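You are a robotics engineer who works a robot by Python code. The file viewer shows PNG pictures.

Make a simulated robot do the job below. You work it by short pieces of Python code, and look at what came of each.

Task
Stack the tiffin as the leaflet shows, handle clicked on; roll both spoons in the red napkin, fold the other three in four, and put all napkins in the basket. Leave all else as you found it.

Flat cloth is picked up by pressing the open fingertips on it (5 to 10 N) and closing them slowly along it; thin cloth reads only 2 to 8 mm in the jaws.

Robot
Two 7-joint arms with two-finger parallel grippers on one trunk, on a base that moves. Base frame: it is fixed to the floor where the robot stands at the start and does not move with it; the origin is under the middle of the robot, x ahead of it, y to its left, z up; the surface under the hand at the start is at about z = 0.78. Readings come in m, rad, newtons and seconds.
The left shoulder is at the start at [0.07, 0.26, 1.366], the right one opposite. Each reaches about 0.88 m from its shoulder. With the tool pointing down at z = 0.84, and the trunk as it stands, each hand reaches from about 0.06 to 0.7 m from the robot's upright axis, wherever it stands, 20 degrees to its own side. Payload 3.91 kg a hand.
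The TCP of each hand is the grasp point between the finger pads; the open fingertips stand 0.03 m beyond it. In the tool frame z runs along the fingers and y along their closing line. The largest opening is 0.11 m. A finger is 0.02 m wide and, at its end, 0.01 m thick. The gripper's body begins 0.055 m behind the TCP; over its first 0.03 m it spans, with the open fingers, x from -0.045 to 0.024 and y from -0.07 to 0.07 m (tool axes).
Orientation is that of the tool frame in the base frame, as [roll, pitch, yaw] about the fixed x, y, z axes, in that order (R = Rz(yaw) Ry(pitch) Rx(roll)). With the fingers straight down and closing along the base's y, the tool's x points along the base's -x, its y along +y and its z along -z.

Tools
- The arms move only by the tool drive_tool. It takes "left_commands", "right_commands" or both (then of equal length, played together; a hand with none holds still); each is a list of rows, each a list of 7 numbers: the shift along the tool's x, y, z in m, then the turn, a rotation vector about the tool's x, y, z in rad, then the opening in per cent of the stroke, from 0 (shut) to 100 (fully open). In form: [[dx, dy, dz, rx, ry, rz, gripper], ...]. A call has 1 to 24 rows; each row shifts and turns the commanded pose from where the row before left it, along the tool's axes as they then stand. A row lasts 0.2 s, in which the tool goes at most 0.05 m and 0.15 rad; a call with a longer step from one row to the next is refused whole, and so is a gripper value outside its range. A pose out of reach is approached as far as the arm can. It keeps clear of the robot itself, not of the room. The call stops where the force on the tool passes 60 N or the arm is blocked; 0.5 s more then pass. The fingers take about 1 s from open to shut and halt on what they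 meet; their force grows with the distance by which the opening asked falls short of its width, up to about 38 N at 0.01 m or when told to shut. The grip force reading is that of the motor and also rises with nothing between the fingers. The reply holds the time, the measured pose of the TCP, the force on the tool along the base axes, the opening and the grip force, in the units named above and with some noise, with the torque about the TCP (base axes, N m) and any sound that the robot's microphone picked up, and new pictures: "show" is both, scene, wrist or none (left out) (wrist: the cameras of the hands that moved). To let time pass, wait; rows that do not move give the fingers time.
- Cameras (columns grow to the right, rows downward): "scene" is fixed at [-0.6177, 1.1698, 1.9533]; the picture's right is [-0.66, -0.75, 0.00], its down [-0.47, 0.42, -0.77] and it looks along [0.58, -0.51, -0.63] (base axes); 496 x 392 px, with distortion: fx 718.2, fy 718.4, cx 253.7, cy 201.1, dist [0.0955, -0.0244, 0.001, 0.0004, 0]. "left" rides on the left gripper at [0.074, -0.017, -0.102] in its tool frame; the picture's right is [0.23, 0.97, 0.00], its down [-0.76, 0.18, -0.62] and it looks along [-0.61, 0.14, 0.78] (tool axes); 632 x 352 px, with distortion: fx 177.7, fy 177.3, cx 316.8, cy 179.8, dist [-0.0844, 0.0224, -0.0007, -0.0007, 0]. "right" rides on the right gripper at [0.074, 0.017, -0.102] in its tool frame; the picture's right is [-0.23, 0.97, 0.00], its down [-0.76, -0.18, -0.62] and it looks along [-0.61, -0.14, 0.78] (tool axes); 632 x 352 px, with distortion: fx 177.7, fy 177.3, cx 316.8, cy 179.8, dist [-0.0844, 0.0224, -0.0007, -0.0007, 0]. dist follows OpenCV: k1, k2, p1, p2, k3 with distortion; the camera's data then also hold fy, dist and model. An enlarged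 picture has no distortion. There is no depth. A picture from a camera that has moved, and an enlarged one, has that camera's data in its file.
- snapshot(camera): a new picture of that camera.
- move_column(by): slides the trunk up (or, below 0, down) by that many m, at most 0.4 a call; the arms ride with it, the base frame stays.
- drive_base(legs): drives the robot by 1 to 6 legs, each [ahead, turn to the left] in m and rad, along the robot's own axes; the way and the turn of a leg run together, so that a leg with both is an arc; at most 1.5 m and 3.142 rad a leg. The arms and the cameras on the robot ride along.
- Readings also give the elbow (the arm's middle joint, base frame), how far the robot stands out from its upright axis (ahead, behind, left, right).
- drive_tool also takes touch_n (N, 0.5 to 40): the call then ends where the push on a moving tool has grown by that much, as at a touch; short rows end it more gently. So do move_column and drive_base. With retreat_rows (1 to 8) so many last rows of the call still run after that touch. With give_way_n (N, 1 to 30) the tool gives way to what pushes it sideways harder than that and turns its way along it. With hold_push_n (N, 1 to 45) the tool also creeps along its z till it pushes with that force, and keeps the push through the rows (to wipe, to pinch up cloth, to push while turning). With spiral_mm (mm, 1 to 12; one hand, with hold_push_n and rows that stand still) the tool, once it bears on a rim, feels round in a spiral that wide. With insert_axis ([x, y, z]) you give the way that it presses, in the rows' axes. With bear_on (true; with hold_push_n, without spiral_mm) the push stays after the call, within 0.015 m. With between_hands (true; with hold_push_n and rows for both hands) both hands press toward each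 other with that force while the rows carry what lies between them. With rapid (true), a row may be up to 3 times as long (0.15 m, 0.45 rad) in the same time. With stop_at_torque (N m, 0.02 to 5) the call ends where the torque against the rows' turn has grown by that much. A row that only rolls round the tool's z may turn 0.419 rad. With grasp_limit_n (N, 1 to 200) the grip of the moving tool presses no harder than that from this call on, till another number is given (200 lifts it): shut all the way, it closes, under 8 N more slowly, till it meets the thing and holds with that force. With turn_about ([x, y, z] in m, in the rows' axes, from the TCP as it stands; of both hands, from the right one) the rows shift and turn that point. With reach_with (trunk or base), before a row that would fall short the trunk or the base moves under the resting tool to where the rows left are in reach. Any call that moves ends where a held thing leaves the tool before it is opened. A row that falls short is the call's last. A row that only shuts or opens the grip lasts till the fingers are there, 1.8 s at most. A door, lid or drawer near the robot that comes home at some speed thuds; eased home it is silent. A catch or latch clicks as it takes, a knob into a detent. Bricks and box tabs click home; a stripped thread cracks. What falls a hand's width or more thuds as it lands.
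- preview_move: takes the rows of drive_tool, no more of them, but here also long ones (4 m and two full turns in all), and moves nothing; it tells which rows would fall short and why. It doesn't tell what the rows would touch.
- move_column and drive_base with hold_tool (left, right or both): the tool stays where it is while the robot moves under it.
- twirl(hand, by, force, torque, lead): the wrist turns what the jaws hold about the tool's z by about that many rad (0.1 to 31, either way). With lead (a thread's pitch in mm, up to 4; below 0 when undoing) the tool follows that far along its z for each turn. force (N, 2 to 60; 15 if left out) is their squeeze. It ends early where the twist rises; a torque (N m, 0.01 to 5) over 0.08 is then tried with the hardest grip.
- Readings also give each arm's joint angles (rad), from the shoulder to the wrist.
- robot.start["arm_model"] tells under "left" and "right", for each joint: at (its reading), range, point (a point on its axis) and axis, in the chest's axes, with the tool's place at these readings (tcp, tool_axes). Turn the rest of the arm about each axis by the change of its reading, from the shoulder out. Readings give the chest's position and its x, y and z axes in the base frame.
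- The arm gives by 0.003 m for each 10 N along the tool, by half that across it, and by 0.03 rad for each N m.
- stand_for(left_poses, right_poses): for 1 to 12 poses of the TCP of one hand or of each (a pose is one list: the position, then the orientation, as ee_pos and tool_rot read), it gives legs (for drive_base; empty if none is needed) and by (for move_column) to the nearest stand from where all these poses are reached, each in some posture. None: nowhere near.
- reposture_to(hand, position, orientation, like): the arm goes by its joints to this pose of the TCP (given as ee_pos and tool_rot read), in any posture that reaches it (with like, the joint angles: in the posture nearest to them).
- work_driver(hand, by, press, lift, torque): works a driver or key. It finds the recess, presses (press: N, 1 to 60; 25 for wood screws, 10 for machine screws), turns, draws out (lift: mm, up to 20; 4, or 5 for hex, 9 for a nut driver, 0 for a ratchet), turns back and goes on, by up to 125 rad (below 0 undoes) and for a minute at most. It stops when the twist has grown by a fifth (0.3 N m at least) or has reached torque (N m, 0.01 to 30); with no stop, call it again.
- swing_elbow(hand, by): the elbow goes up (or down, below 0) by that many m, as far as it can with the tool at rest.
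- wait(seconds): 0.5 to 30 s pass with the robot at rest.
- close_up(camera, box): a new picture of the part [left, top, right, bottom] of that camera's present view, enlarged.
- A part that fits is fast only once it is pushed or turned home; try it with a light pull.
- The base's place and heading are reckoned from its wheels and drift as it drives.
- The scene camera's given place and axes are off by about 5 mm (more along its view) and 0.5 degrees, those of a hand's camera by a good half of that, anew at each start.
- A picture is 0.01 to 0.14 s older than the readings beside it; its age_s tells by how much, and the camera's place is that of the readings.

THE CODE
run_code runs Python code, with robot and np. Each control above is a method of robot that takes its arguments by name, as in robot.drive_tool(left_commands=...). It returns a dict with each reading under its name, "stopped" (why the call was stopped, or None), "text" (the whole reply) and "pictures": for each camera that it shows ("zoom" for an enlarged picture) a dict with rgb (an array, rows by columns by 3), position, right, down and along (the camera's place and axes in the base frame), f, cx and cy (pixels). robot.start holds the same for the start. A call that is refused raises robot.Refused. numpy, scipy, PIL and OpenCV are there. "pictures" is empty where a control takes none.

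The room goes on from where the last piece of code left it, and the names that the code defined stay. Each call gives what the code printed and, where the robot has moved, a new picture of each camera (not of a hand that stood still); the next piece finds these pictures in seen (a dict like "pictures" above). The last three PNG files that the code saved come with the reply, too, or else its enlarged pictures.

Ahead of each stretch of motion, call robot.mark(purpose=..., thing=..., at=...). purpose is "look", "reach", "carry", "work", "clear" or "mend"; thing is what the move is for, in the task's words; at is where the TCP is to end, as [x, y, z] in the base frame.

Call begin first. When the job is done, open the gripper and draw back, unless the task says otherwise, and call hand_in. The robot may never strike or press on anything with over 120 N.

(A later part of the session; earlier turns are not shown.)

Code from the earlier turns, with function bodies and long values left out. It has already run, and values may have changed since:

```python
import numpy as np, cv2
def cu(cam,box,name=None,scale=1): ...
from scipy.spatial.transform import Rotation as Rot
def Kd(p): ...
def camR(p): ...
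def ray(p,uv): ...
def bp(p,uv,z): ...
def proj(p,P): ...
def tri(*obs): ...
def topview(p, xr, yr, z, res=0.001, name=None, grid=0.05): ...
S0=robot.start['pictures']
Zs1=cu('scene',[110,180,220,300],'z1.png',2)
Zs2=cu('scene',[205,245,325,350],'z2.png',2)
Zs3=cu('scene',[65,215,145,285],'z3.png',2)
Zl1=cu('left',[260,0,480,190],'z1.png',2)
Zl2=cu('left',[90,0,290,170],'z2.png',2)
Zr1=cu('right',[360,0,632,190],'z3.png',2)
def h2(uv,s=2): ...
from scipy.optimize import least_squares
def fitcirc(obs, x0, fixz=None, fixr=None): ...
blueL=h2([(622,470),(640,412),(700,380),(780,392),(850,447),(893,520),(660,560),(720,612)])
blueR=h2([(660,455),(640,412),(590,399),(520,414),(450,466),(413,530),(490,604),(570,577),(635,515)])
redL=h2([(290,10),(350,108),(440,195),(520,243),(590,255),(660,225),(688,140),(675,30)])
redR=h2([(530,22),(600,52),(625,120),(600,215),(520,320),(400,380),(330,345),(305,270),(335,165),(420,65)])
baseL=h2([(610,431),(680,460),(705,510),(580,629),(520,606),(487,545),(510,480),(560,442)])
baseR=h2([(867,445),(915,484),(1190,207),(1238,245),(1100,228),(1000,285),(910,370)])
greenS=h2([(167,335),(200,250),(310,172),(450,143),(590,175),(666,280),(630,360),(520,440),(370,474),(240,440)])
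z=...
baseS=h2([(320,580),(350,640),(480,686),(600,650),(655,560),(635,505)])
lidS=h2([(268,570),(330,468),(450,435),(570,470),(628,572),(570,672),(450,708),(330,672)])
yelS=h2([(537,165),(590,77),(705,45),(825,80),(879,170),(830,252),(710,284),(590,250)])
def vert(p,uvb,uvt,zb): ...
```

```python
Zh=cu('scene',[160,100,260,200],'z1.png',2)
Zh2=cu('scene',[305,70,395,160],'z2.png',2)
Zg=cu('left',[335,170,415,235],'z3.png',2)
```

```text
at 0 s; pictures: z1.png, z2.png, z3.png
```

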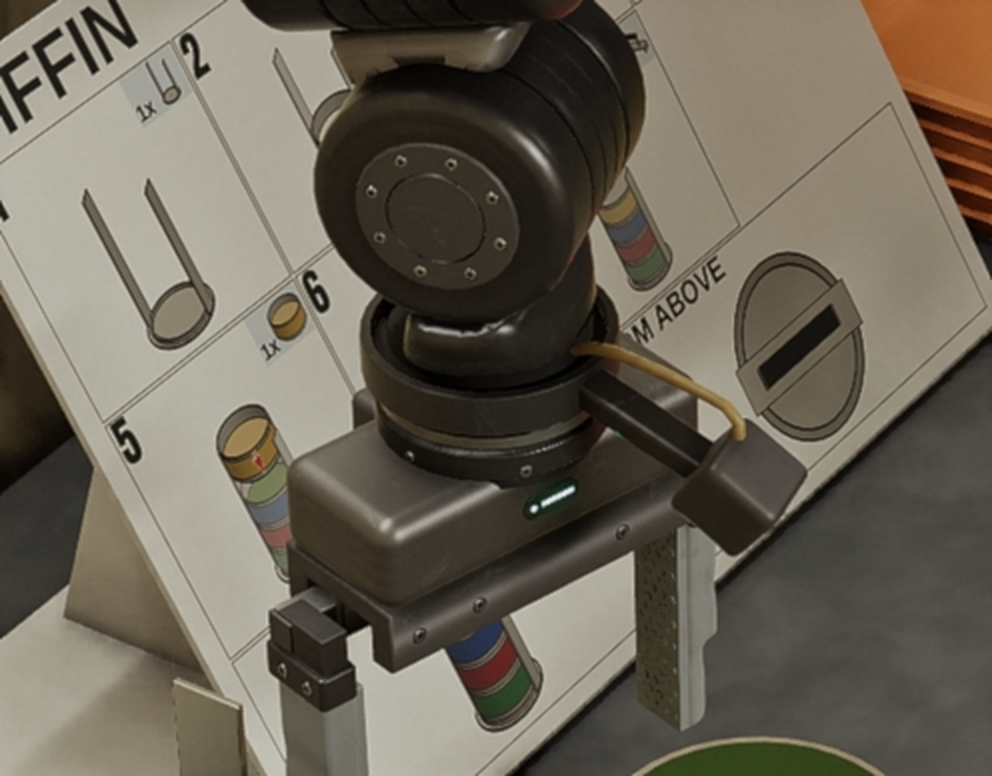

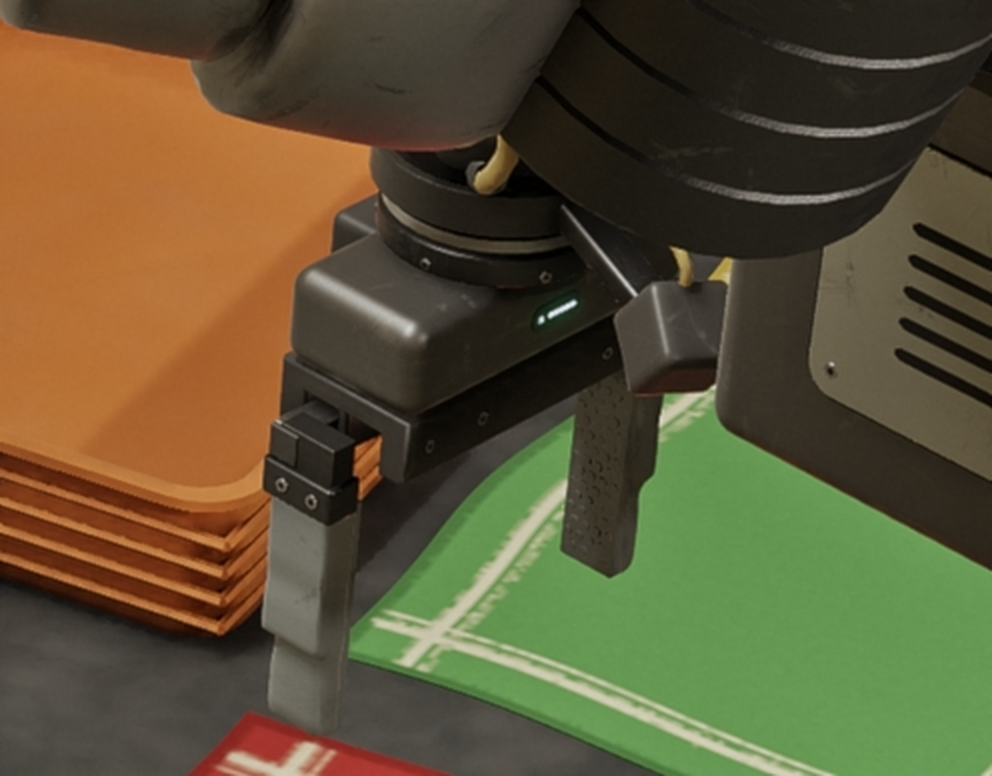

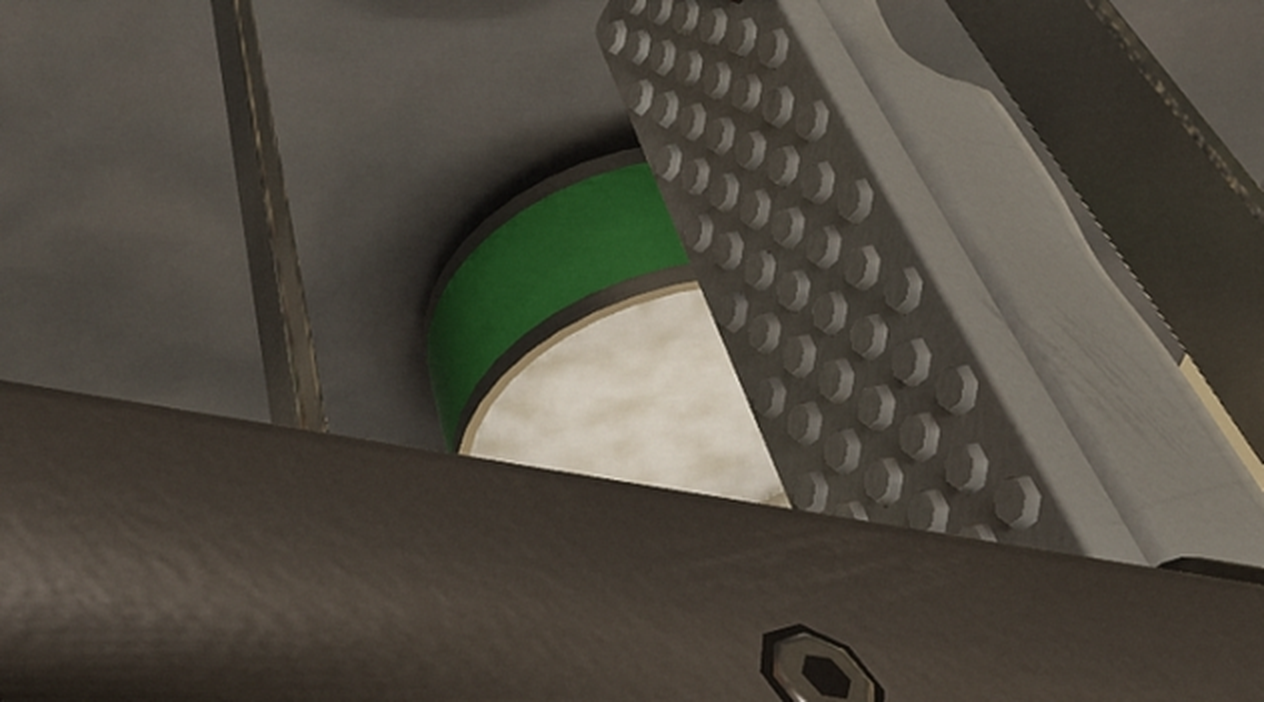

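```python
from scipy.spatial.transform import Slerp
ST={'r':robot.start}
def upd(r):
    if 'left_ee_pos' in r: ST['r']=r
    return r
def pose(h):
    r=ST['r']; return np.array(r[h+'_ee_pos'],float), Rot.from_euler('xyz',r[h+'_tool_rot']).as_matrix()
GR={'left':100.,'right':100.}
def Rd(th):
    t=np.radians(th); return np.array([[np.cos(t),np.sin(t),0],[np.sin(t),-np.cos(t),0],[0,0,-1.]]).T
def Rax(ax,deg):
    ax=np.array(ax,float); return Rot.from_rotvec(ax/np.linalg.norm(ax)*np.radians(deg)).as_matrix()
def eul(R): return list(Rot.from_matrix(R).as_euler('xyz'))
def W(p=None,R=None,g=None,b=0.04): return dict(p=p,R=R,g=g,b=b)
def dense(h,wps,start=None):
    p,R=pose(h) if start is None else start[:2]
    g=GR[h] if (start is None or len(start)<3) else start[2]
    P=[p];RR=[R];G=[g];B=[0]
    for w in wps:
        P.append(np.array(w['p'],float) if w['p'] is not None else P[-1]); RR.append(w['R'] if w['R'] is not None else RR[-1]); G.append(w['g'] if w['g'] is not None else G[-1]); B.append(w['b'])
    n=len(P); P=np.array(P)
    L=np.linalg.norm(np.diff(P,axis=0),axis=1)
    cut=[0]*n
    for i in range(1,n-1): cut[i]=min(B[i],0.5*L[i-1] if i>1 else 0.95*L[i-1],0.5*L[i] if i<n-2 else 0.95*L[i])
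    S=[];Q=[]
    for i in range(n-1):
        a=cut[i]/L[i] if L[i]>1e-9 else 0; b=1-(cut[i+1]/L[i] if L[i]>1e-9 else 0)
        for t in np.linspace(a,b,40): S.append(i+t); Q.append(P[i]+t*(P[i+1]-P[i]))
        if i<n-2 and cut[i+1]>0:
            a2=cut[i+1]/L[i+1]
            q0=P[i]+b*(P[i+1]-P[i]); q2=P[i+1]+a2*(P[i+2]-P[i+1])
            for t in np.linspace(0,1,22)[1:-1]:
                Q.append((1-t)**2*q0+2*t*(1-t)*P[i+1]+t*t*q2); S.append((1-t)**2*(i+b)+2*t*(1-t)*(i+1)+t*t*(i+1+a2))
    S=np.clip(np.array(S),0,n-1);Q=np.array(Q)
    rot=Slerp(np.arange(n),Rot.from_matrix(np.array(RR)))(S)
    return Q,rot,np.interp(S,np.arange(n),G)
def costs(D,v,w):
    Q,rot,G=D
    d=np.linalg.norm(np.diff(Q,axis=0),axis=1)/v; a=(rot[:-1].inv()*rot[1:]).magnitude()/w
    return np.r_[0,np.cumsum(np.maximum(np.maximum(d,a),np.abs(np.diff(G))/40)+1e-9)]
def ease(n,e0=True,e1=True):
    wv=np.ones(n)
    if n>=3:
        if e0: wv[0]=0.45
        if e1: wv[-1]=0.3
    if n>=6:
        if e0: wv[1]=0.85
        if e1: wv[-2]=0.65
    return wv
def nrows(c,e0=True,e1=True):
    n=1
    while ease(n,e0,e1).sum()<c: n+=1
    return n
def sample(D,C,n,e0=True,e1=True):
    Q,rot,G=D; wv=ease(n,e0,e1); s=np.r_[0,np.cumsum(wv)]/wv.sum()*C[-1]; s=np.clip(s,0,C[-1])
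    q=np.c_[[np.interp(s,C,Q[:,k]) for k in range(3)]].T
    return q,Slerp(C,rot)(s).as_matrix(),np.interp(s,C,G)
def torows(q,R,g):
    rows=[]
    for i in range(1,len(q)):
        d=R[i-1].T@(q[i]-q[i-1]); rv=Rot.from_matrix(R[i-1].T@R[i]).as_rotvec()
        rows.append([float(x) for x in (*d,*rv,np.clip(g[i],0,100))])
    return rows
def plan(L=None,R=None,v=0.045,w=0.14,e0=True,e1=True,n=None,start=None):
    Ds={h:dense(h,x,(start or {}).get(h)) for h,x in (('left',L),('right',R)) if x}
    Cs={h:costs(D,v,w) for h,D in Ds.items()}
    if n is None: n=max(nrows(C[-1],e0,e1) for C in Cs.values())
    return {h:torows(*sample(Ds[h],Cs[h],n,e0,e1)) for h in Ds}
def rep(r,hs=('left','right')):
    print('t',r['clock'],'stopped:',r['stopped'])
    for h in hs:
        p,R=np.array(r[h+'_ee_pos']),Rot.from_euler('xyz',r[h+'_tool_rot']).as_matrix()
        print(' ',h,p,'th %.1f'%np.degrees(np.arctan2(R[1,0],R[0,0])),'zax',R[:,2].round(3),'F',r[h+'_force'],'M',r[h+'_moment'],'w',r[h+'_gripper_width'],'gf',r[h+'_gripper_force'],'q',r[h+'_joint angles'],'el',r[h+'_elbow'])
    known=('clock','left_','right_','trunk travel','robot x','stands out','chest ')
    ex=[l for l in r['text'].split('\n') if not l.startswith(known)]
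    if ex: print('  TEXT:',' | '.join(ex))
def run(rows,quiet=False,**kw):
    n=len(next(iter(rows.values())))
    kw.setdefault('show','none')
    for i in range(0,n,24):
        a={h+'_commands':x[i:i+24] for h,x in rows.items()}
        r=upd(robot.drive_tool(**a,**kw))
        for h,x in rows.items(): GR[h]=x[i:i+24][-1][6]
        if r['stopped']: break
    if not quiet or r['stopped']: rep(r,list(rows))
    return r
def go(L=None,R=None,v=0.045,w=0.14,e0=True,e1=True,n=None,tail=0,**kw):
    rows=plan(L,R,v,w,e0,e1,n)
    for h in rows: rows[h]+= [[0,0,0,0,0,0,rows[h][-1][6]]]*tail
    return run(rows,**kw)
def prev(L=None,R=None,**kw):
    rows=plan(L,R,**kw); n=len(next(iter(rows.values())))
    if n>24: rows=plan(L,R,n=24,**kw)
    r=robot.preview_move(**{h+'_commands':x for h,x in rows.items()})
    print(n,'rows;',r['text'][:700]); return r
def grip(h,g,n=1,**kw): return run({h:[[0,0,0,0,0,0,g]]*n},**kw)
def snap(cam):
    r=robot.snapshot(camera=cam); return r['pictures'][cam]
def mark(purpose,thing,at): robot.mark(purpose=purpose,thing=thing,at=[round(float(x),3) for x in at])
# forward kinematics
AM=robot.start['arm_model']
def fk(h,q):
    m=AM[h]; R=np.eye(3); t=np.zeros(3); pts=[];axs=[]
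    for i in range(7):
        a=R@np.array(m['axis'][i]); a/=np.linalg.norm(a); p=R@np.array(m['point'][i])+t
        pts.append(p);axs.append(a)
        Ri=Rot.from_rotvec(a*(q[i]-m['at'][i])).as_matrix()
        R=Ri@R; t=Ri@(t-p)+p
    return R@np.array(m['tcp'])+t, R@np.array(m['tool_axes']).T, np.array(pts),np.array(axs)
print(fk('left',ST['r']['left_joint angles'])[:2])
TH=121
prev(L=[W([0.375,0.425,1.05]),W([0.55,0.606,1.05],Rd(TH)),W([0.552,0.606,0.835])]);
print(robot.stand_for(left_poses=[[0.552,0.606,0.835]+eul(Rd(TH)),[0.419,0.518,1.08]+eul(Rd(TH)),[0.19,0.325,0.835]+eul(Rd(TH)),[0.15,0.468,0.815]+eul(Rd(TH)),[0.292,0.215,1.05]+eul(Rd(TH))])['text'])
```

```text
(array([ 0.3636,  0.4154, -0.3791]), array([[-1.    ,  0.0002, -0.001 ],
       [ 0.0002,  1.    ,  0.0006],
       [ 0.001 ,  0.0006, -1.    ]]))
16 rows; left hand would fall short: row 11, 12, 13, 14, 15, 16 (row 11: joint 1 at its end (1 is at the shoulder); short by 0.04 m and 0.017 rad; another posture of the arm reaches the last pose; with reach_with the robot looks for a place from which the rows are in reach)
legs: [[0.0, -1.107], [-0.1677, 0.0], [0.0, 0.845]]
by: 0.0
at 0 s; pictures: scene
```

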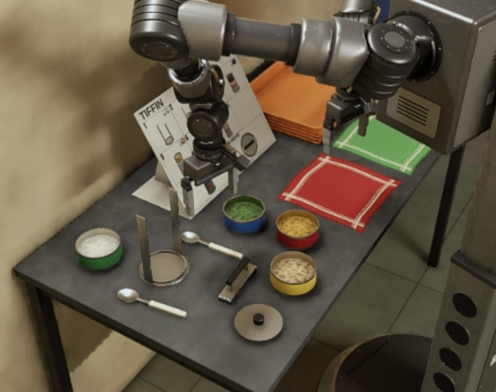

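```python
LIM=np.array(AM['left']['range'])
def ik(h,p,R,q0,it=60,cen=0.0):
    q=np.array(q0,float); mid=LIM.mean(1); half=(LIM[:,1]-LIM[:,0])/2
    for k in range(it):
        t,Rt,pts,ax=fk(h,q)
        e=np.r_[p-t,0.3*Rot.from_matrix(R@Rt.T).as_rotvec()]
        J=np.r_[np.cross(ax,t-pts).T,0.3*ax.T]
        Jp=J.T@np.linalg.inv(J@J.T+1e-4*np.eye(6))
        dq=Jp@e
        if cen and k<it-10:
            x=(q-mid)/half; dq+=(np.eye(7)-Jp@J)@(-cen*x**5)
        m=np.abs(dq).max()
        if m>0.4: dq*=0.4/m
        q=np.clip(q+dq,LIM[:,0],LIM[:,1])
        if not cen and np.linalg.norm(e)<1e-5: break
    t,Rt,pts,ax=fk(h,q)
    err=np.linalg.norm(np.r_[p-t,0.3*Rot.from_matrix(R@Rt.T).as_rotvec()])
    return q,err,pts
def tochest(p,R,base=(0,0,0),zc=1.3662):
    Rb=Rax([0,0,1],np.degrees(base[2])); return Rb.T@(np.array(p)-np.array([base[0],base[1],zc])),Rb.T@R
def margin(q): return np.minimum(q-LIM[:,0],LIM[:,1]-q)
rng=np.random.default_rng(0)
def sols(h,p,R,base=(0,0,0),zc=1.3662,n=30,cen=0.3):
    pc,Rc=tochest(p,R,base,zc); out=[]
    for i in range(n):
        q,e,pts=ik(h,pc,Rc,rng.uniform(LIM[:,0],LIM[:,1]),it=70,cen=cen)
        if e<1e-3 and not any(np.abs(q-o[0]).max()<0.35 for o in out): out.append((q,pts[3]))
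    return sorted(out,key=lambda o:-margin(o[0]).min())
for nm,p in dict(green=[0.552,0.606,0.835],greenup=[0.552,0.606,1.05],frameup=[0.419,0.518,1.06],frame=[0.419,0.518,0.84],yellow=[0.19,0.325,0.835],yelup=[0.19,0.325,1.05],lid=[0.15,0.468,0.815],red=[0.292,0.215,0.835]).items():
    print(nm)
    for q,el in sols('left',p,Rd(121),zc=1.3662,n=16)[:4]: print('   ',q.round(2),'m %.2f'%margin(q).min(),el.round(2))
```

```text
green
    [ 0.74  0.47  0.42  0.44 -0.11 -1.29 -1.54] m 0.40 [ 0.31  0.44 -0.23]
greenup
    [1.66 0.36 2.07 0.93 1.18 0.38 2.34] m 0.29 [0.41 0.42 0.02]
    [ 1.62  0.89 -1.98  0.85 -1.3   0.26  0.53] m 0.16 [ 0.33  0.54 -0.  ]
frameup
    [1.8  0.06 2.03 1.87 1.06 0.09 1.78] m 0.41 [0.44 0.31 0.07]
    [-0.84  2.17  0.19  1.89 -0.75  0.16  1.25] m 0.31 [0.25 0.57 0.12]
    [ 1.77  1.26 -1.99  1.83 -1.33 -0.    1.1 ] m 0.13 [0.21 0.61 0.02]
    [ 2.08  1.18 -2.46  1.86 -1.13  0.07  1.15] m 0.11 [0.22 0.6  0.06]
frame
    [ 0.87  1.07 -1.46  1.39 -1.   -0.22  0.78] m 0.46 [ 0.23  0.58 -0.13]
    [ 1.21  0.07  2.05  1.37  1.06 -0.26  2.22] m 0.40 [ 0.42  0.31 -0.14]
    [ 0.2   0.17  0.55  1.49  0.22 -1.74 -1.81] m 0.26 [ 0.17  0.34 -0.36]
    [ 0.22  0.13  0.7   1.49 -0.24 -1.74 -1.5 ] m 0.26 [ 0.17  0.33 -0.36]
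yellow
    [ 0.48  1.03 -1.52  2.21 -1.   -0.93  1.41] m 0.31 [ 0.17  0.57 -0.2 ]
    [-0.56 -0.03  0.12  2.21  0.49 -1.66 -1.63] m 0.30 [-0.11  0.25 -0.34]
    [ 1.03 -0.31  2.33  2.2   1.08 -0.94  1.83] m 0.09 [ 0.37  0.17 -0.21]
yelup
lid
    [-0.41  1.29 -0.68  2.   -0.57 -0.63  0.66] m 0.51 [ 0.04  0.62 -0.12]
    [ 0.09  1.37 -1.33  2.01 -0.41 -0.61  0.73] m 0.51 [ 0.09  0.62 -0.11]
    [-0.27 -0.18  0.85  2.    0.62 -1.71 -2.51] m 0.22 [-0.01  0.21 -0.37]
    [ 0.93  0.17  2.31  1.96  1.26 -0.8   1.44] m 0.20 [ 0.35  0.35 -0.24]
red
    [ 0.96  0.58 -1.88  2.03 -1.18 -0.73  1.92] m 0.29 [ 0.34  0.44 -0.2 ]
    [-0.28  0.12 -0.29  2.07  0.17 -1.77 -0.89] m 0.24 [-0.01  0.3  -0.37]
    [-0.21  0.25 -0.51  2.06  0.56 -1.78 -1.03] m 0.23 [ 0.02  0.34 -0.37]
at 0 s; pictures: none, as the robot has not moved
```

```python
q0=np.array(ST['r']['left_joint angles'])
def tcp_path(h,qa,qb,zc=1.3662):
    for s in np.linspace(0,1,11):
        t,R,pts,_=fk(h,qa+(qb-qa)*s); print('  %.1f'%s,(t+[0,0,zc]).round(3),'z',R[:,2].round(2),'el',(pts[3]+[0,0,zc]).round(2))
pc,Rc=tochest([0.36,0.43,1.09],Rd(170)); qa,e,_=ik('left',pc,Rc,q0); print(qa,e)
for tgt in ([0.50,0.60,1.08],[0.36,0.52,1.09]):
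    for q,el in sols('left',tgt,Rd(121),n=20)[:4]:
        print(tgt,q.round(2),'m %.2f'%margin(q).min(),el.round(2))
        if q[0]>0: tcp_path('left',qa,q)
# leaflet corners
for uv,z in (((133,113),None),):
    pass
B=bp(S0['scene'],(190,220),0.78); print(B)
for z in (1.0,1.05,1.1): print(z,bp(S0['scene'],(132.5,113),z))
```

```text
[-0.7436  2.1976  0.2411  2.2848 -0.8338 -0.0108  2.4196] 7.437000578237198e-09
[0.5, 0.6, 1.08] [1.81 0.28 2.07 1.33 1.06 0.36 2.04] m 0.40 [0.42 0.39 0.07]
  0.0 [0.36 0.43 1.09] z [ 0. -0. -1.] el [0.25 0.56 1.51]
  0.1 [0.495 0.378 1.231] z [ 0.51 -0.32 -0.8 ] el [0.17 0.6  1.5 ]
  0.2 [0.539 0.376 1.455] z [ 0.83 -0.5  -0.25] el [0.12 0.62 1.47]
  0.3 [0.451 0.431 1.678] z [ 0.76 -0.51  0.4 ] el [0.09 0.64 1.41]
  0.4 [0.255 0.535 1.804] z [ 0.33 -0.35  0.88] el [0.09 0.64 1.34]
  0.5 [0.034 0.663 1.775] z [-0.26 -0.09  0.96] el [0.13 0.63 1.29]
  0.6 [-0.111  0.778  1.601] z [-0.75  0.18  0.63] el [0.19 0.6  1.26]
  0.7 [-0.112  0.845  1.355] z [-0.93  0.35  0.06] el [0.26 0.57 1.26]
  0.8 [0.036 0.838 1.141] z [-0.77  0.38 -0.52] el [0.34 0.52 1.29]
  0.9 [0.272 0.753 1.041] z [-0.39  0.24 -0.89] el [0.39 0.46 1.35]
  1.0 [0.5  0.6  1.08] z [ 0. -0. -1.] el [0.42 0.39 1.44]
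[0.5, 0.6, 1.08] [-0.99  2.29  0.18  1.4  -0.69  0.5   1.05] m 0.16 [0.3  0.54 0.11]
[0.5, 0.6, 1.08] [ 1.76  1.09 -2.01  1.24 -1.35  0.17  0.69] m 0.12 [0.27 0.58 0.03]
  0.0 [0.36 0.43 1.09] z [ 0. -0. -1.] el [0.25 0.56 1.51]
  0.1 [0.363 0.509 1.108] z [ 0.06  0.06 -1.  ] el [0.19 0.59 1.52]
  0.2 [0.349 0.57  1.109] z [ 0.09  0.07 -0.99] el [0.13 0.61 1.5 ]
  0.3 [0.332 0.607 1.091] z [ 0.1   0.04 -0.99] el [0.1  0.63 1.46]
  0.4 [0.323 0.621 1.061] z [ 0.1  -0.03 -0.99] el [0.08 0.64 1.42]
  0.5 [0.328 0.618 1.028] z [ 0.09 -0.1  -0.99] el [0.09 0.64 1.38]
  0.6 [0.348 0.604 1.002] z [ 0.07 -0.16 -0.98] el [0.11 0.64 1.35]
  0.7 [0.38  0.588 0.989] z [ 0.04 -0.19 -0.98] el [0.15 0.63 1.33]
  0.8 [0.419 0.579 0.996] z [ 0.01 -0.18 -0.98] el [0.19 0.62 1.33]
  0.9 [0.461 0.582 1.025] z [-0.01 -0.11 -0.99] el [0.23 0.6  1.35]
  1.0 [0.5  0.6  1.08] z [ 0. -0. -1.] el [0.27 0.58 1.39]
[0.36, 0.52, 1.09] [1.89 0.1  1.98 2.08 1.03 0.08 1.55] m 0.43 [0.43 0.33 0.11]
  0.0 [0.36 0.43 1.09] z [ 0. -0. -1.] el [0.25 0.56 1.51]
  0.1 [0.474 0.363 1.221] z [ 0.49 -0.34 -0.8 ] el [0.17 0.6  1.5 ]
  0.2 [0.507 0.337 1.427] z [ 0.79 -0.56 -0.27] el [0.12 0.63 1.45]
  0.3 [0.423 0.364 1.633] z [ 0.72 -0.6   0.36] el [0.09 0.64 1.39]
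  0.4 [0.243 0.435 1.756] z [ 0.3  -0.47  0.83] el [0.1  0.63 1.32]
  0.5 [0.036 0.533 1.744] z [-0.29 -0.24  0.93] el [0.15 0.62 1.27]
  0.6 [-0.111  0.628  1.602] z [-0.78  0.02  0.63] el [0.22 0.58 1.24]
  0.7 [-0.136  0.689  1.389] z [-0.97  0.22  0.07] el [0.3  0.54 1.25]
  0.8 [-0.029  0.695  1.193] z [-0.82  0.29 -0.5 ] el [0.38 0.48 1.3 ]
  0.9 [0.162 0.637 1.085] z [-0.43  0.21 -0.88] el [0.42 0.4  1.38]
  1.0 [0.36 0.52 1.09] z [ 0. -0. -1.] el [0.43 0.33 1.47]
[0.36, 0.52, 1.09] [-0.55  2.06  0.02  2.09 -0.88  0.1   1.24] m 0.43 [0.19 0.59 0.14]
[0.5047 0.3898 0.78  ]
1.0 [0.7062 0.3962 1.    ]
1.05 [0.6368 0.4367 1.05  ]
1.1 [0.5673 0.4773 1.1   ]
at 0 s; pictures: none, as the robot has not moved
```

```python
def track(h,q,pts,base=(0,0,0),zc=1.3662,cen=0.15,pr=True):
    last=None;out=[]
    for p,R in pts:
        if last is not None:
            for s in np.linspace(0,1,8)[1:-1]:
                Rs=Slerp([0,1],Rot.from_matrix([last[1],R]))(s).as_matrix()
                q,e,_=ik(h,*tochest(np.array(last[0])*(1-s)+np.array(p)*s,Rs,base,zc),q,it=16,cen=cen)
        q,e,P=ik(h,*tochest(p,R,base,zc),q,it=30,cen=cen); last=(p,R); out.append((q,e))
        if pr: print(np.round(p,3),q.round(2),'err %.4f m %.2f'%(e,margin(q).min()),P[3].round(2))
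    return out
R1=Rd(121)
seq=[[0.52,0.6,1.09],[0.552,0.606,0.9],[0.552,0.606,0.832],[0.54,0.606,1.04],[0.419,0.518,1.04],[0.419,0.518,0.835],[0.419,0.518,1.0],[0.292,0.215,0.92],[0.292,0.215,0.832],[0.3,0.25,0.93],[0.34,0.42,1.04],[0.419,0.518,1.04],[0.421,0.275,0.832],[0.419,0.518,1.04],[0.19,0.325,0.9],[0.19,0.325,0.832],[0.2,0.34,0.9],[0.3,0.46,1.03],[0.419,0.518,1.04],[0.15,0.468,0.9],[0.15,0.468,0.815],[0.419,0.518,1.07]]
track('left',np.array([1.76,1.09,-2.01,1.24,-1.35,0.17,0.69]),[(p,R1) for p in seq]);
```

```text
[0.52 0.6  1.09] [ 1.78  1.02 -2.03  1.14 -1.35  0.22  0.66] err 0.0000 m 0.11 [0.29 0.57 0.03]
[0.552 0.606 0.9  ] [ 1.25  0.67 -2.07  0.41 -1.    0.5   0.5 ] err 0.0000 m 0.38 [ 0.36  0.47 -0.11]
[0.552 0.606 0.832] [ 1.06  0.54 -2.57  0.19 -0.37  0.9   1.11] err 0.0173 m 0.00 [ 0.35  0.44 -0.19]
[0.54  0.606 1.04 ] [ 1.59  0.94 -1.92  0.92 -1.3   0.21  0.55] err 0.0000 m 0.16 [ 0.32  0.55 -0.01]
[0.419 0.518 1.04 ] [ 1.63  1.26 -1.87  1.81 -1.33 -0.04  1.08] err 0.0000 m 0.14 [ 0.21  0.61 -0.  ]
[0.419 0.518 0.835] [ 0.94  1.06 -1.59  1.38 -0.94 -0.18  0.8 ] err 0.0000 m 0.52 [ 0.24  0.58 -0.13]
[0.419 0.518 1.   ] [ 1.39  1.25 -1.7   1.75 -1.28 -0.11  1.03] err 0.0000 m 0.18 [ 0.22  0.61 -0.03]
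[0.292 0.215 0.92 ] [ 1.29  0.5  -2.09  2.3  -1.22 -0.62  2.3 ] err 0.0000 m 0.21 [ 0.4   0.42 -0.11]
[0.292 0.215 0.832] [ 0.96  0.58 -1.89  2.02 -1.17 -0.74  1.91] err 0.0000 m 0.30 [ 0.34  0.44 -0.2 ]
[0.3  0.25 0.93] [ 1.3   0.64 -2.06  2.32 -1.22 -0.59  2.17] err 0.0000 m 0.19 [ 0.37  0.46 -0.1 ]
[0.34 0.42 1.04] [ 1.63  1.25 -1.92  2.3  -1.34 -0.18  1.57] err 0.0000 m 0.13 [ 0.22  0.61 -0.  ]
[0.419 0.518 1.04 ] [ 1.63  1.26 -1.87  1.81 -1.33 -0.04  1.08] err 0.0000 m 0.14 [ 0.21  0.61 -0.  ]
[0.421 0.275 0.832] [ 1.04  0.67 -1.74  1.67 -1.09 -0.46  1.46] err 0.0000 m 0.37 [ 0.34  0.47 -0.17]
[0.419 0.518 1.04 ] [ 1.6   1.27 -1.84  1.81 -1.34 -0.05  1.08] err 0.0000 m 0.13 [ 0.21  0.61 -0.  ]
[0.19  0.325 0.9  ] [ 0.92  0.99 -1.93  2.44 -1.17 -0.91  1.86] err 0.0000 m 0.08 [ 0.25  0.56 -0.15]
[0.19  0.325 0.832] [ 0.52  1.03 -1.58  2.2  -0.96 -0.93  1.4 ] err 0.0000 m 0.32 [ 0.18  0.57 -0.19]
[0.2  0.34 0.9 ] [ 0.84  1.07 -1.79  2.41 -1.17 -0.86  1.73] err 0.0000 m 0.11 [ 0.22  0.58 -0.14]
[0.3  0.46 1.03] [ 1.36  1.43 -1.65  2.32 -1.37 -0.22  1.4 ] err 0.0000 m 0.09 [ 0.15  0.63 -0.02]
[0.419 0.518 1.04 ] [ 1.61  1.26 -1.85  1.81 -1.33 -0.05  1.08] err 0.0000 m 0.13 [ 0.21  0.61 -0.  ]
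[0.15  0.468 0.9  ] [ 0.5   1.55 -1.65  2.26 -0.53 -0.63  0.87] err 0.0000 m 0.26 [ 0.09  0.64 -0.03]
[0.15  0.468 0.815] [ 0.14  1.37 -1.38  2.01 -0.39 -0.61  0.74] err 0.0000 m 0.51 [ 0.09  0.62 -0.1 ]
[0.419 0.518 1.07 ] [ 1.65  1.28 -1.78  1.83 -1.43 -0.01  1.09] err 0.0000 m 0.04 [0.21 0.61 0.  ]
at 0 s; pictures: none, as the robot has not moved
```

```python
mark('reach','green tin',[0.552,0.606,0.832])
r=go(L=[W([0.362,0.42,1.05],Rd(174),b=0.04),W([0.35,0.53,1.095],Rd(145))])
PL1=snap('left'); PS1=snap('scene')
Zlf=cu('scene',[125,50,285,225],'z1.png',2)
```

```text
t 1.9 stopped: None
  left [0.3506 0.5299 1.095 ] th 144.9 zax [ 0.003 -0.004 -1.   ] F [0.2, 0.3, 0.0] M [-0.04, 0.02, 0.0] w 0.1102 gf 0.0 q [-0.459, 2.019, -0.033, 2.093, -0.915, 0.105, 1.616] el [0.17, 0.601, 1.499]
  TEXT: left joints allow a turn about the tool's z of: [4.712, -1.396]
at 2 s; pictures: scene, left, z1.png
```

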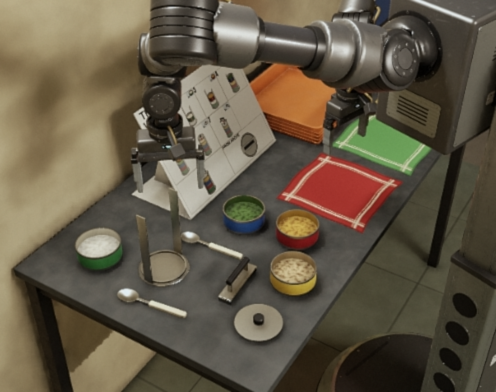

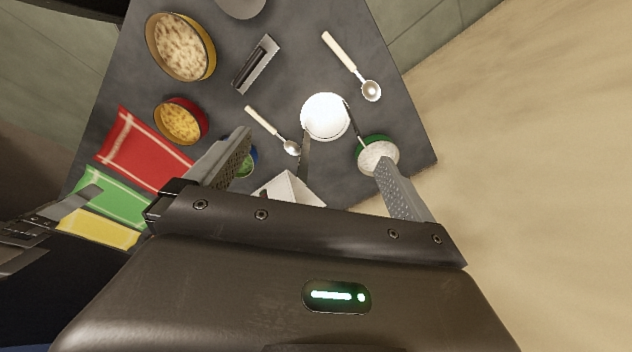

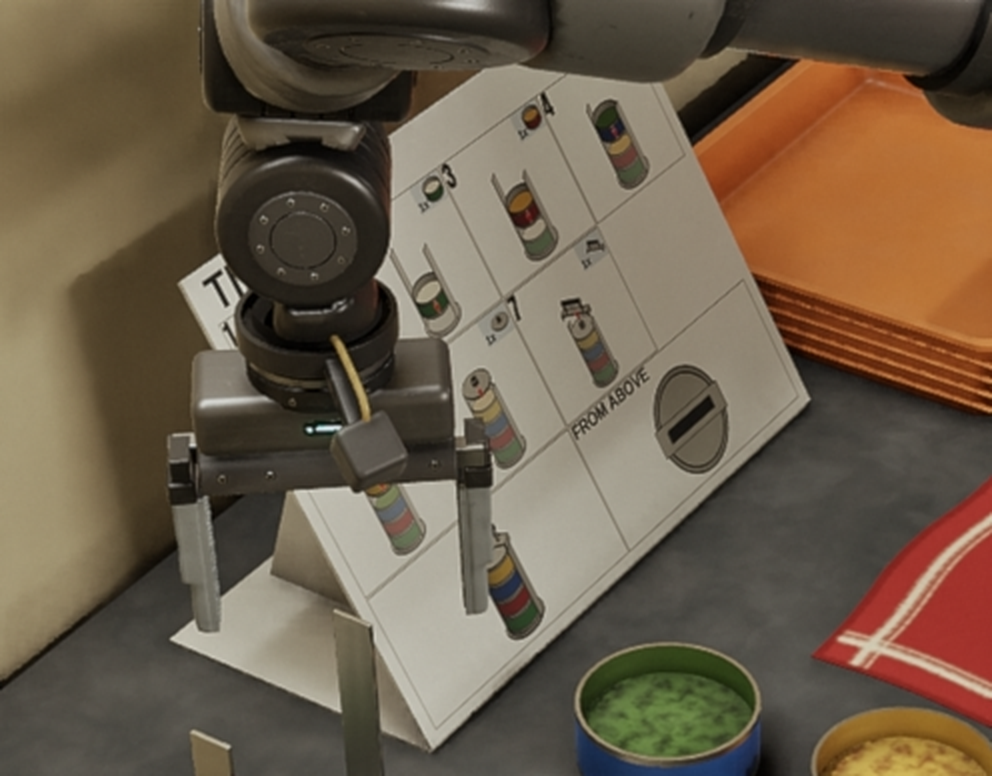

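```python
Zl3=cu('left',[270,70,420,190],'z1.png',2)
Zl4=cu('left',[130,0,400,150],'z2.png',2)
Zlf2=cu('scene',[185,80,265,165],'z3.png',2)
q=np.array(ST['r']['left_joint angles'])
for tgt in ([0.53,0.605,1.08],[0.53,0.605,1.06]):
    qb,e,_=ik('left',*tochest(tgt,Rd(121)),[1.78,1.02,-2.03,1.14,-1.35,0.22,0.66],cen=0.15); print(qb,e); tcp_path('left',q,qb)
print(ST['r']['chest position'])
```

```text
[ 1.7324  0.9869 -2.0224  1.0489 -1.3382  0.2336  0.61  ] 2.951285260171441e-16
  0.0 [0.35  0.529 1.096] z [ 0.   -0.01 -1.  ] el [0.17 0.6  1.5 ]
  0.1 [0.338 0.578 1.09 ] z [ 0.04 -0.02 -1.  ] el [0.13 0.62 1.48]
  0.2 [0.325 0.608 1.07 ] z [ 0.06 -0.05 -1.  ] el [0.1  0.63 1.44]
  0.3 [0.319 0.62  1.041] z [ 0.06 -0.11 -0.99] el [0.09 0.64 1.4 ]
  0.4 [0.324 0.618 1.009] z [ 0.06 -0.17 -0.98] el [0.09 0.64 1.37]
  0.5 [0.342 0.606 0.982] z [ 0.04 -0.22 -0.97] el [0.11 0.64 1.33]
  0.6 [0.37  0.591 0.966] z [ 0.02 -0.25 -0.97] el [0.15 0.63 1.31]
  0.7 [0.406 0.58  0.964] z [-0.01 -0.25 -0.97] el [0.19 0.62 1.31]
  0.8 [0.447 0.577 0.981] z [-0.02 -0.21 -0.98] el [0.23 0.6  1.32]
  0.9 [0.49  0.585 1.018] z [-0.02 -0.12 -0.99] el [0.27 0.58 1.35]
  1.0 [0.53  0.605 1.08 ] z [ 0. -0. -1.] el [0.3  0.56 1.39]
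[ 1.6686  0.9856 -1.9806  1.0304 -1.3141  0.2135  0.6022] 3.4958658019887223e-16
  0.0 [0.35  0.529 1.096] z [ 0.   -0.01 -1.  ] el [0.17 0.6  1.5 ]
  0.1 [0.339 0.578 1.089] z [ 0.04 -0.01 -1.  ] el [0.13 0.62 1.48]
  0.2 [0.326 0.609 1.069] z [ 0.06 -0.05 -1.  ] el [0.1  0.63 1.44]
  0.3 [0.32  0.623 1.039] z [ 0.07 -0.1  -0.99] el [0.09 0.64 1.4 ]
  0.4 [0.324 0.622 1.006] z [ 0.06 -0.16 -0.99] el [0.09 0.64 1.37]
  0.5 [0.34  0.611 0.978] z [ 0.05 -0.21 -0.98] el [0.11 0.64 1.33]
  0.6 [0.367 0.596 0.96 ] z [ 0.02 -0.24 -0.97] el [0.15 0.63 1.31]
  0.7 [0.403 0.585 0.955] z [-0.   -0.24 -0.97] el [0.19 0.62 1.3 ]
  0.8 [0.444 0.581 0.969] z [-0.02 -0.2  -0.98] el [0.23 0.6  1.31]
  0.9 [0.488 0.587 1.003] z [-0.02 -0.12 -0.99] el [0.27 0.58 1.34]
  1.0 [0.53  0.605 1.06 ] z [ 0. -0. -1.] el [0.3  0.56 1.38]
[0.0006, -0.0, 1.3662]
at 2 s; pictures: z1.png, z2.png, z3.png
```

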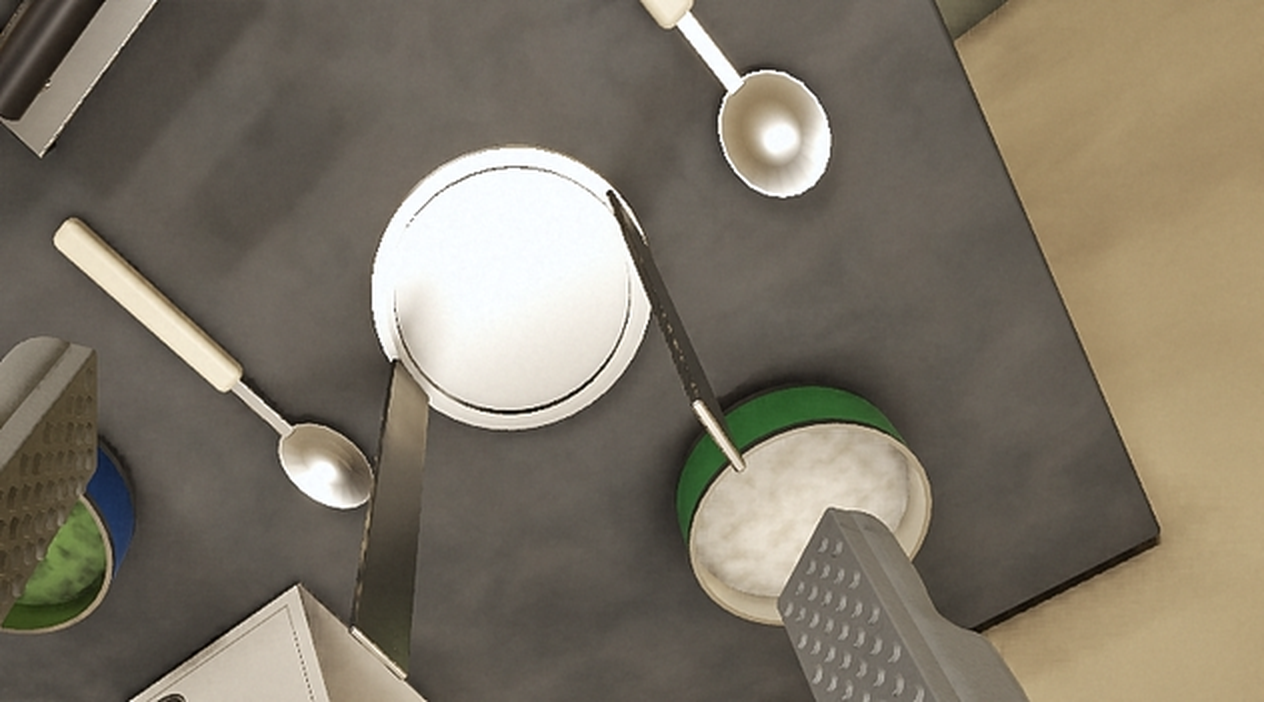

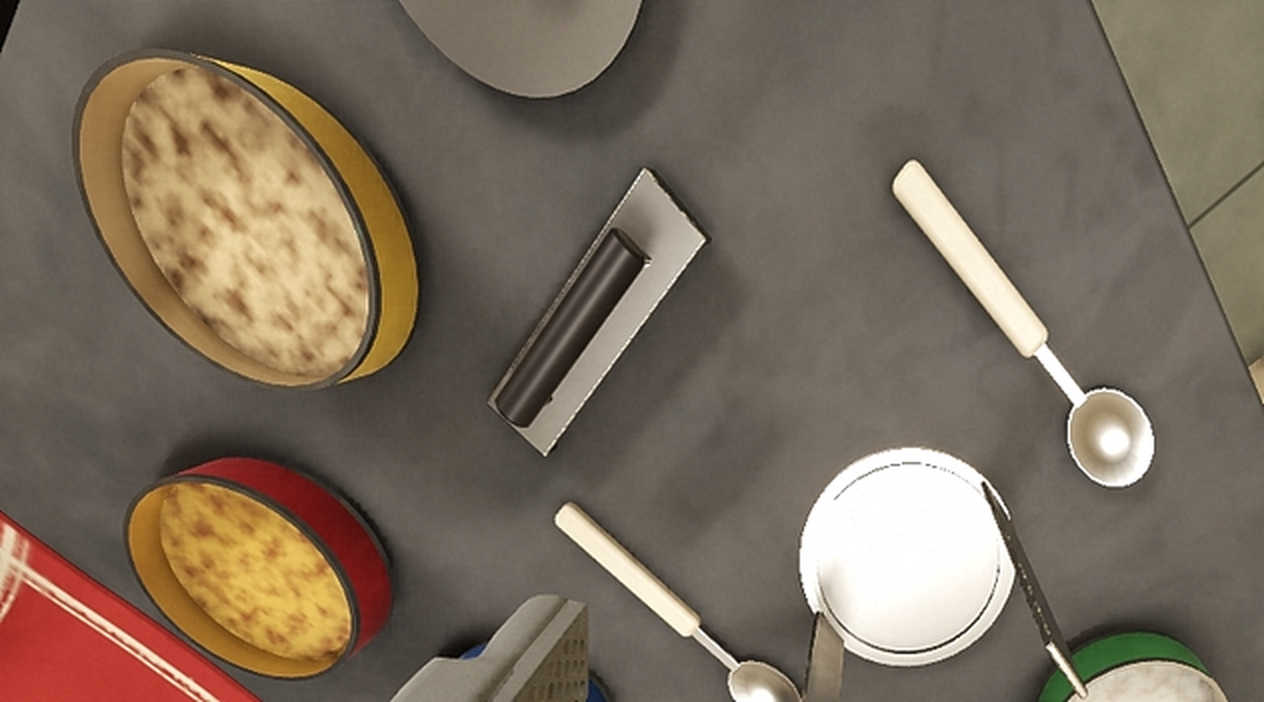

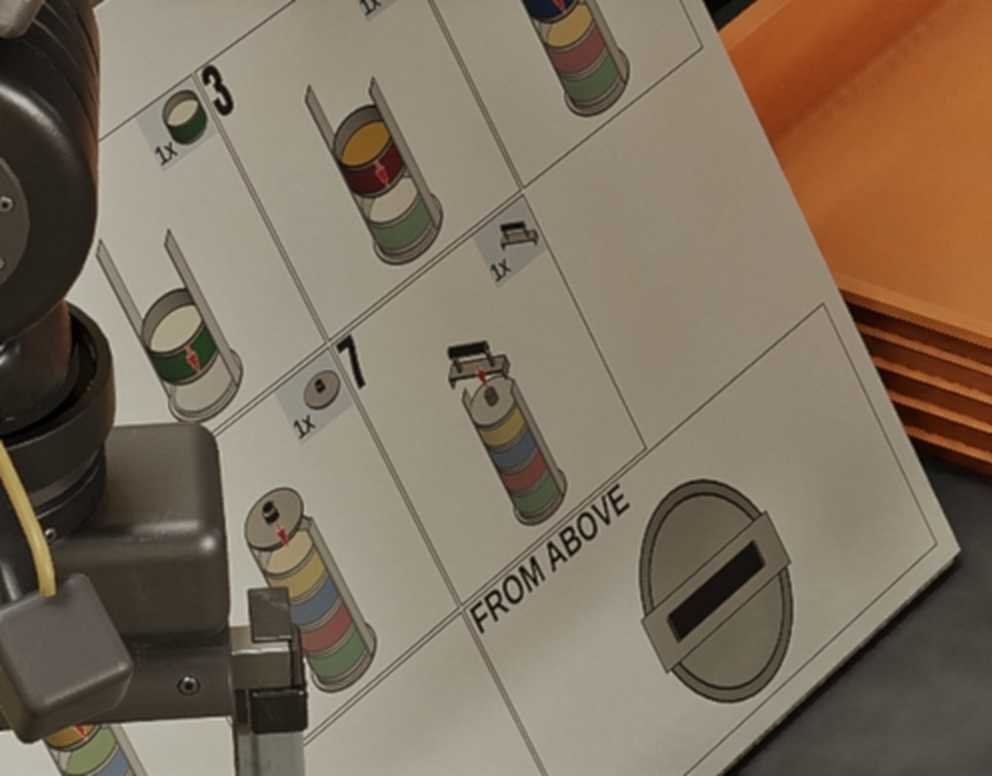

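```python
q=np.array(ST['r']['left_joint angles'])
res=[]
for x in (0.34,0.38,0.42,0.46):
  for y in (0.58,0.62,0.66):
    for z in (1.04,1.07,1.10):
      for seed in ([1.78,1.02,-2.03,1.14,-1.35,0.22,0.66],[1.2,1.45,-1.5,1.7,-1.35,0.1,0.9]):
        qb,e,_=ik('left',*tochest([x,y,z],Rd(125)),seed,cen=0.1)
        if e<1e-3 and qb[1]<1.55:
            zz=min(fk('left',q+(qb-q)*s)[0][2] for s in np.linspace(0,1,15))+1.3662
            res.append((round(zz,3),x,y,z,qb.round(2),round(margin(qb).min(),2)))
res.sort(key=lambda a:-a[0])
for a in res[:12]: print(a)
gL=h2([(932,505),(905,445),(835,422),(760,440),(705,485),(688,545),(715,600),(770,624),(920,550)])
for z in (0.822,0.825): print('green',fitcirc([(Zl3,gL)],[0.55,0.6,z,0.05],fixz=z))
bL=h2([(515,144),(420,181),(372,285),(420,400),(510,431),(600,397),(650,315),(600,177)])
print('base',fitcirc([(Zl3,bL)],[0.42,0.52,z,0.05],fixz=0.783))
print(vert(Zl3,h2((611,191)),h2((697,403)),0.785),vert(Zl3,h2((396,361)),h2((353,630)),0.787))
for uv in ((697,403),(741,467),(353,630),(403,676)): print(bp(Zl3,h2(uv),0.976))
yL=h2([(72,145),(100,70),(165,48),(260,90),(340,185),(380,290),(365,360),(300,389),(200,355),(110,255)])
print('yellow',fitcirc([(Zl4,yL)],[0.2,0.32,z,0.05],fixz=0.823))
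rL=h2([(124,535),(150,488),(200,476),(280,505),(340,570),(358,630),(300,679),(220,657),(150,596)])
print('red',fitcirc([(Zl4,rL)],[0.2,0.32,z,0.05],fixz=0.823),fitcirc([(Zl4,rL),(Zl2,redL)],[0.29,0.22,0.825,0.05]))
for a,b in (((356,93),(488,403)),((371,202),(546,456)),((707,27),(646,168)),((696,146),(708,240))): print(tri((Zl1,h2(a)),(Zl4,h2(b))))
print(tri((Zl1,h2((302,628))),(Zl3,h2((299,586)))))
```

```text
(np.float64(1.062), 0.34, 0.66, 1.07, array([ 1.53,  1.55, -1.64,  1.59, -1.46, -0.  ,  0.65]), np.float64(0.0))
(np.float64(1.059), 0.34, 0.58, 1.07, array([ 1.56,  1.53, -1.67,  1.9 , -1.47, -0.04,  0.98]), np.float64(0.0))
(np.float64(1.049), 0.38, 0.62, 1.07, array([ 1.57,  1.45, -1.68,  1.63, -1.46, -0.01,  0.79]), np.float64(0.0))
(np.float64(1.048), 0.38, 0.66, 1.07, array([ 1.57,  1.44, -1.68,  1.46, -1.46,  0.01,  0.63]), np.float64(0.01))
(np.float64(1.047), 0.38, 0.58, 1.07, array([ 1.6 ,  1.43, -1.71,  1.77, -1.46, -0.02,  0.95]), np.float64(0.01))
(np.float64(1.044), 0.38, 0.62, 1.07, array([ 1.68,  1.44, -1.81,  1.63, -1.44,  0.01,  0.8 ]), np.float64(0.03))
(np.float64(1.043), 0.38, 0.58, 1.07, array([ 1.7 ,  1.43, -1.83,  1.78, -1.44, -0.01,  0.96]), np.float64(0.03))
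(np.float64(1.043), 0.38, 0.66, 1.07, array([ 1.68,  1.44, -1.82,  1.46, -1.44,  0.03,  0.63]), np.float64(0.03))
(np.float64(1.039), 0.34, 0.62, 1.04, array([ 1.21,  1.54, -1.42,  1.73, -1.37, -0.04,  0.8 ]), np.float64(0.1))
(np.float64(1.039), 0.34, 0.66, 1.04, array([ 1.21,  1.54, -1.42,  1.57, -1.36, -0.01,  0.64]), np.float64(0.1))
(np.float64(1.039), 0.42, 0.58, 1.1, array([ 1.87,  1.32, -1.97,  1.66, -1.46,  0.06,  0.94]), np.float64(0.01))
(np.float64(1.039), 0.42, 0.62, 1.1, array([ 1.86,  1.33, -1.97,  1.51, -1.47,  0.08,  0.78]), np.float64(0.0))
green (array([0.5537, 0.6118, 0.822 , 0.0529]), np.float64(0.0012348377623955034))
green (array([0.5515, 0.6114, 0.825 , 0.0525]), np.float64(0.0012249326712212433))
base (array([0.4223, 0.5211, 0.783 , 0.0593]), np.float64(0.0008744805322608157))
(array([0.3957, 0.5723, 0.785 ]), array([0.3957, 0.5719, 0.975 ])) (array([0.4268, 0.4662, 0.787 ]), array([0.4263, 0.4655, 0.9767]))
[0.3952 0.5718 0.976 ]
[0.4161 0.578  0.976 ]
[0.4268 0.4652 0.976 ]
[0.4477 0.4713 0.976 ]
yellow (array([0.1912, 0.3258, 0.823 , 0.052 ]), np.float64(0.0011172750508385704))
red (array([0.294 , 0.2129, 0.823 , 0.0519]), np.float64(0.0011119120385051154)) (array([0.2937, 0.2155, 0.8257, 0.0513]), np.float64(0.0010805017572065867))
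(array([0.2727, 0.3664, 0.7947]), array([0.0006, 0.0006]))
(array([0.3018, 0.3764, 0.7921]), array([0.0005, 0.0005]))
(array([0.229 , 0.4798, 0.7923]), array([0.0004, 0.0004]))
(array([0.2581, 0.4914, 0.7915]), array([0.0007, 0.0007]))
(array([0.5211, 0.3677, 0.7786]), array([0.0009, 0.0009]))
at 2 s; pictures: none, as the robot has not moved
```

```python
tgt=[0.395,0.635,1.068]
qb,e,_=ik('left',*tochest(tgt,Rd(127)),[1.68,1.44,-1.81,1.63,-1.44,0.01,0.8],cen=0.1); print(qb,e); tcp_path('left',q,qb)
r=upd(robot.reposture_to(hand='left',position=tgt,orientation=eul(Rd(127)),like=[float(x) for x in qb])); rep(r,['left']); print(r['chest position'])
prev(L=[W([0.553,0.612,1.04],Rd(121),b=0.09),W([0.553,0.612,0.90]),W([0.553,0.612,0.832])]);
```

```text
[ 1.6743  1.402  -1.8196  1.5176 -1.4254  0.0251  0.7608] 4.2679160356312096e-16
  0.0 [0.35  0.529 1.096] z [ 0.   -0.01 -1.  ] el [0.17 0.6  1.5 ]
  0.1 [0.339 0.572 1.103] z [ 0.04  0.02 -1.  ] el [0.13 0.61 1.49]
  0.2 [0.325 0.604 1.101] z [ 0.06  0.03 -1.  ] el [0.1  0.62 1.48]
  0.3 [0.313 0.624 1.09 ] z [ 0.07  0.02 -1.  ] el [0.08 0.63 1.45]
  0.4 [0.308 0.634 1.075] z [ 0.07 -0.01 -1.  ] el [0.07 0.63 1.43]
  0.5 [0.309 0.636 1.059] z [ 0.07 -0.03 -1.  ] el [0.07 0.64 1.4 ]
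  0.6 [0.318 0.633 1.046] z [ 0.06 -0.06 -1.  ] el [0.08 0.64 1.38]
  0.7 [0.333 0.629 1.037] z [ 0.04 -0.07 -1.  ] el [0.09 0.64 1.36]
  0.8 [0.352 0.626 1.038] z [ 0.03 -0.07 -1.  ] el [0.12 0.64 1.35]
  0.9 [0.374 0.628 1.047] z [ 0.01 -0.05 -1.  ] el [0.14 0.63 1.36]
  1.0 [0.395 0.635 1.068] z [ 0. -0. -1.] el [0.16 0.63 1.37]
t 6.5 stopped: None
  left [0.3954 0.6355 1.0674] th 127.3 zax [ 0.001 -0.003 -1.   ] F [-0.1, 0.3, 0.0] M [-0.05, -0.02, 0.0] w 0.1102 gf 0.2 q [1.443, 1.407, -1.538, 1.504, -1.475, -0.012, 0.747] el [0.162, 0.628, 1.358]
[0.0003, 0.0007, 1.3682]
10 rows; left hand would fall short: row 10 (row 10: joint 3 at its end (1 is at the shoulder); short by 0.012 m and 0.0 rad; another posture of the arm reaches the last pose; with reach_with the robot looks for a place from which the rows are in reach)
at 7 s; pictures: scene, left
```

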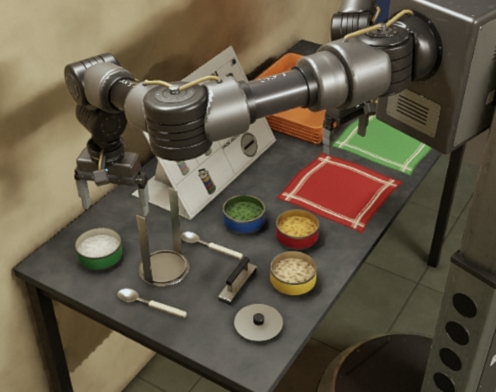

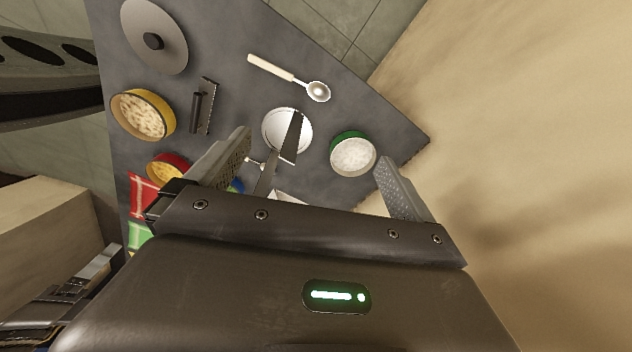

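```python
PL2=seen['left']
Zl5=cu('left',[235,70,440,205],'z1.png',2)
Zl6=cu('left',[100,0,340,150],'z2.png',2)
Zl7=cu('left',[210,110,430,200],'z3.png',2)
POSE={}
POSE['Zl5']=pose('left')
p,R=pose('left')
print(R.T@(Zl5['position']-p),(R.T@camR(PL2).T).T)
p,R=np.array(robot.start['left_ee_pos']),Rot.from_euler('xyz',robot.start['left_tool_rot']).as_matrix()
print(R.T@(S0['left']['position']-p),(R.T@camR(S0['left']).T).T)
print({k:v for k,v in Zl5.items() if k!='rgb'})
```

```text
[ 0.0746 -0.0169 -0.1013] [[ 0.227   0.9739  0.0022]
 [-0.7613  0.1789 -0.6233]
 [-0.6074  0.1398  0.782 ]]
[ 0.0738 -0.0163 -0.1014] [[ 0.2281  0.9736  0.0018]
 [-0.7627  0.1799 -0.6212]
 [-0.6051  0.1403  0.7836]]
{'position': array([0.3367, 0.6849, 1.1685]), 'right': array([ 0.637 ,  0.7708, -0.0044]), 'down': array([ 0.6034, -0.495 ,  0.6253]), 'along': array([ 0.4798, -0.401 , -0.7804]), 'f': 434.6, 'cx': 259.7, 'cy': 286.4, 'age_s': 0.026}
at 7 s; pictures: z1.png, z2.png, z3.png
```

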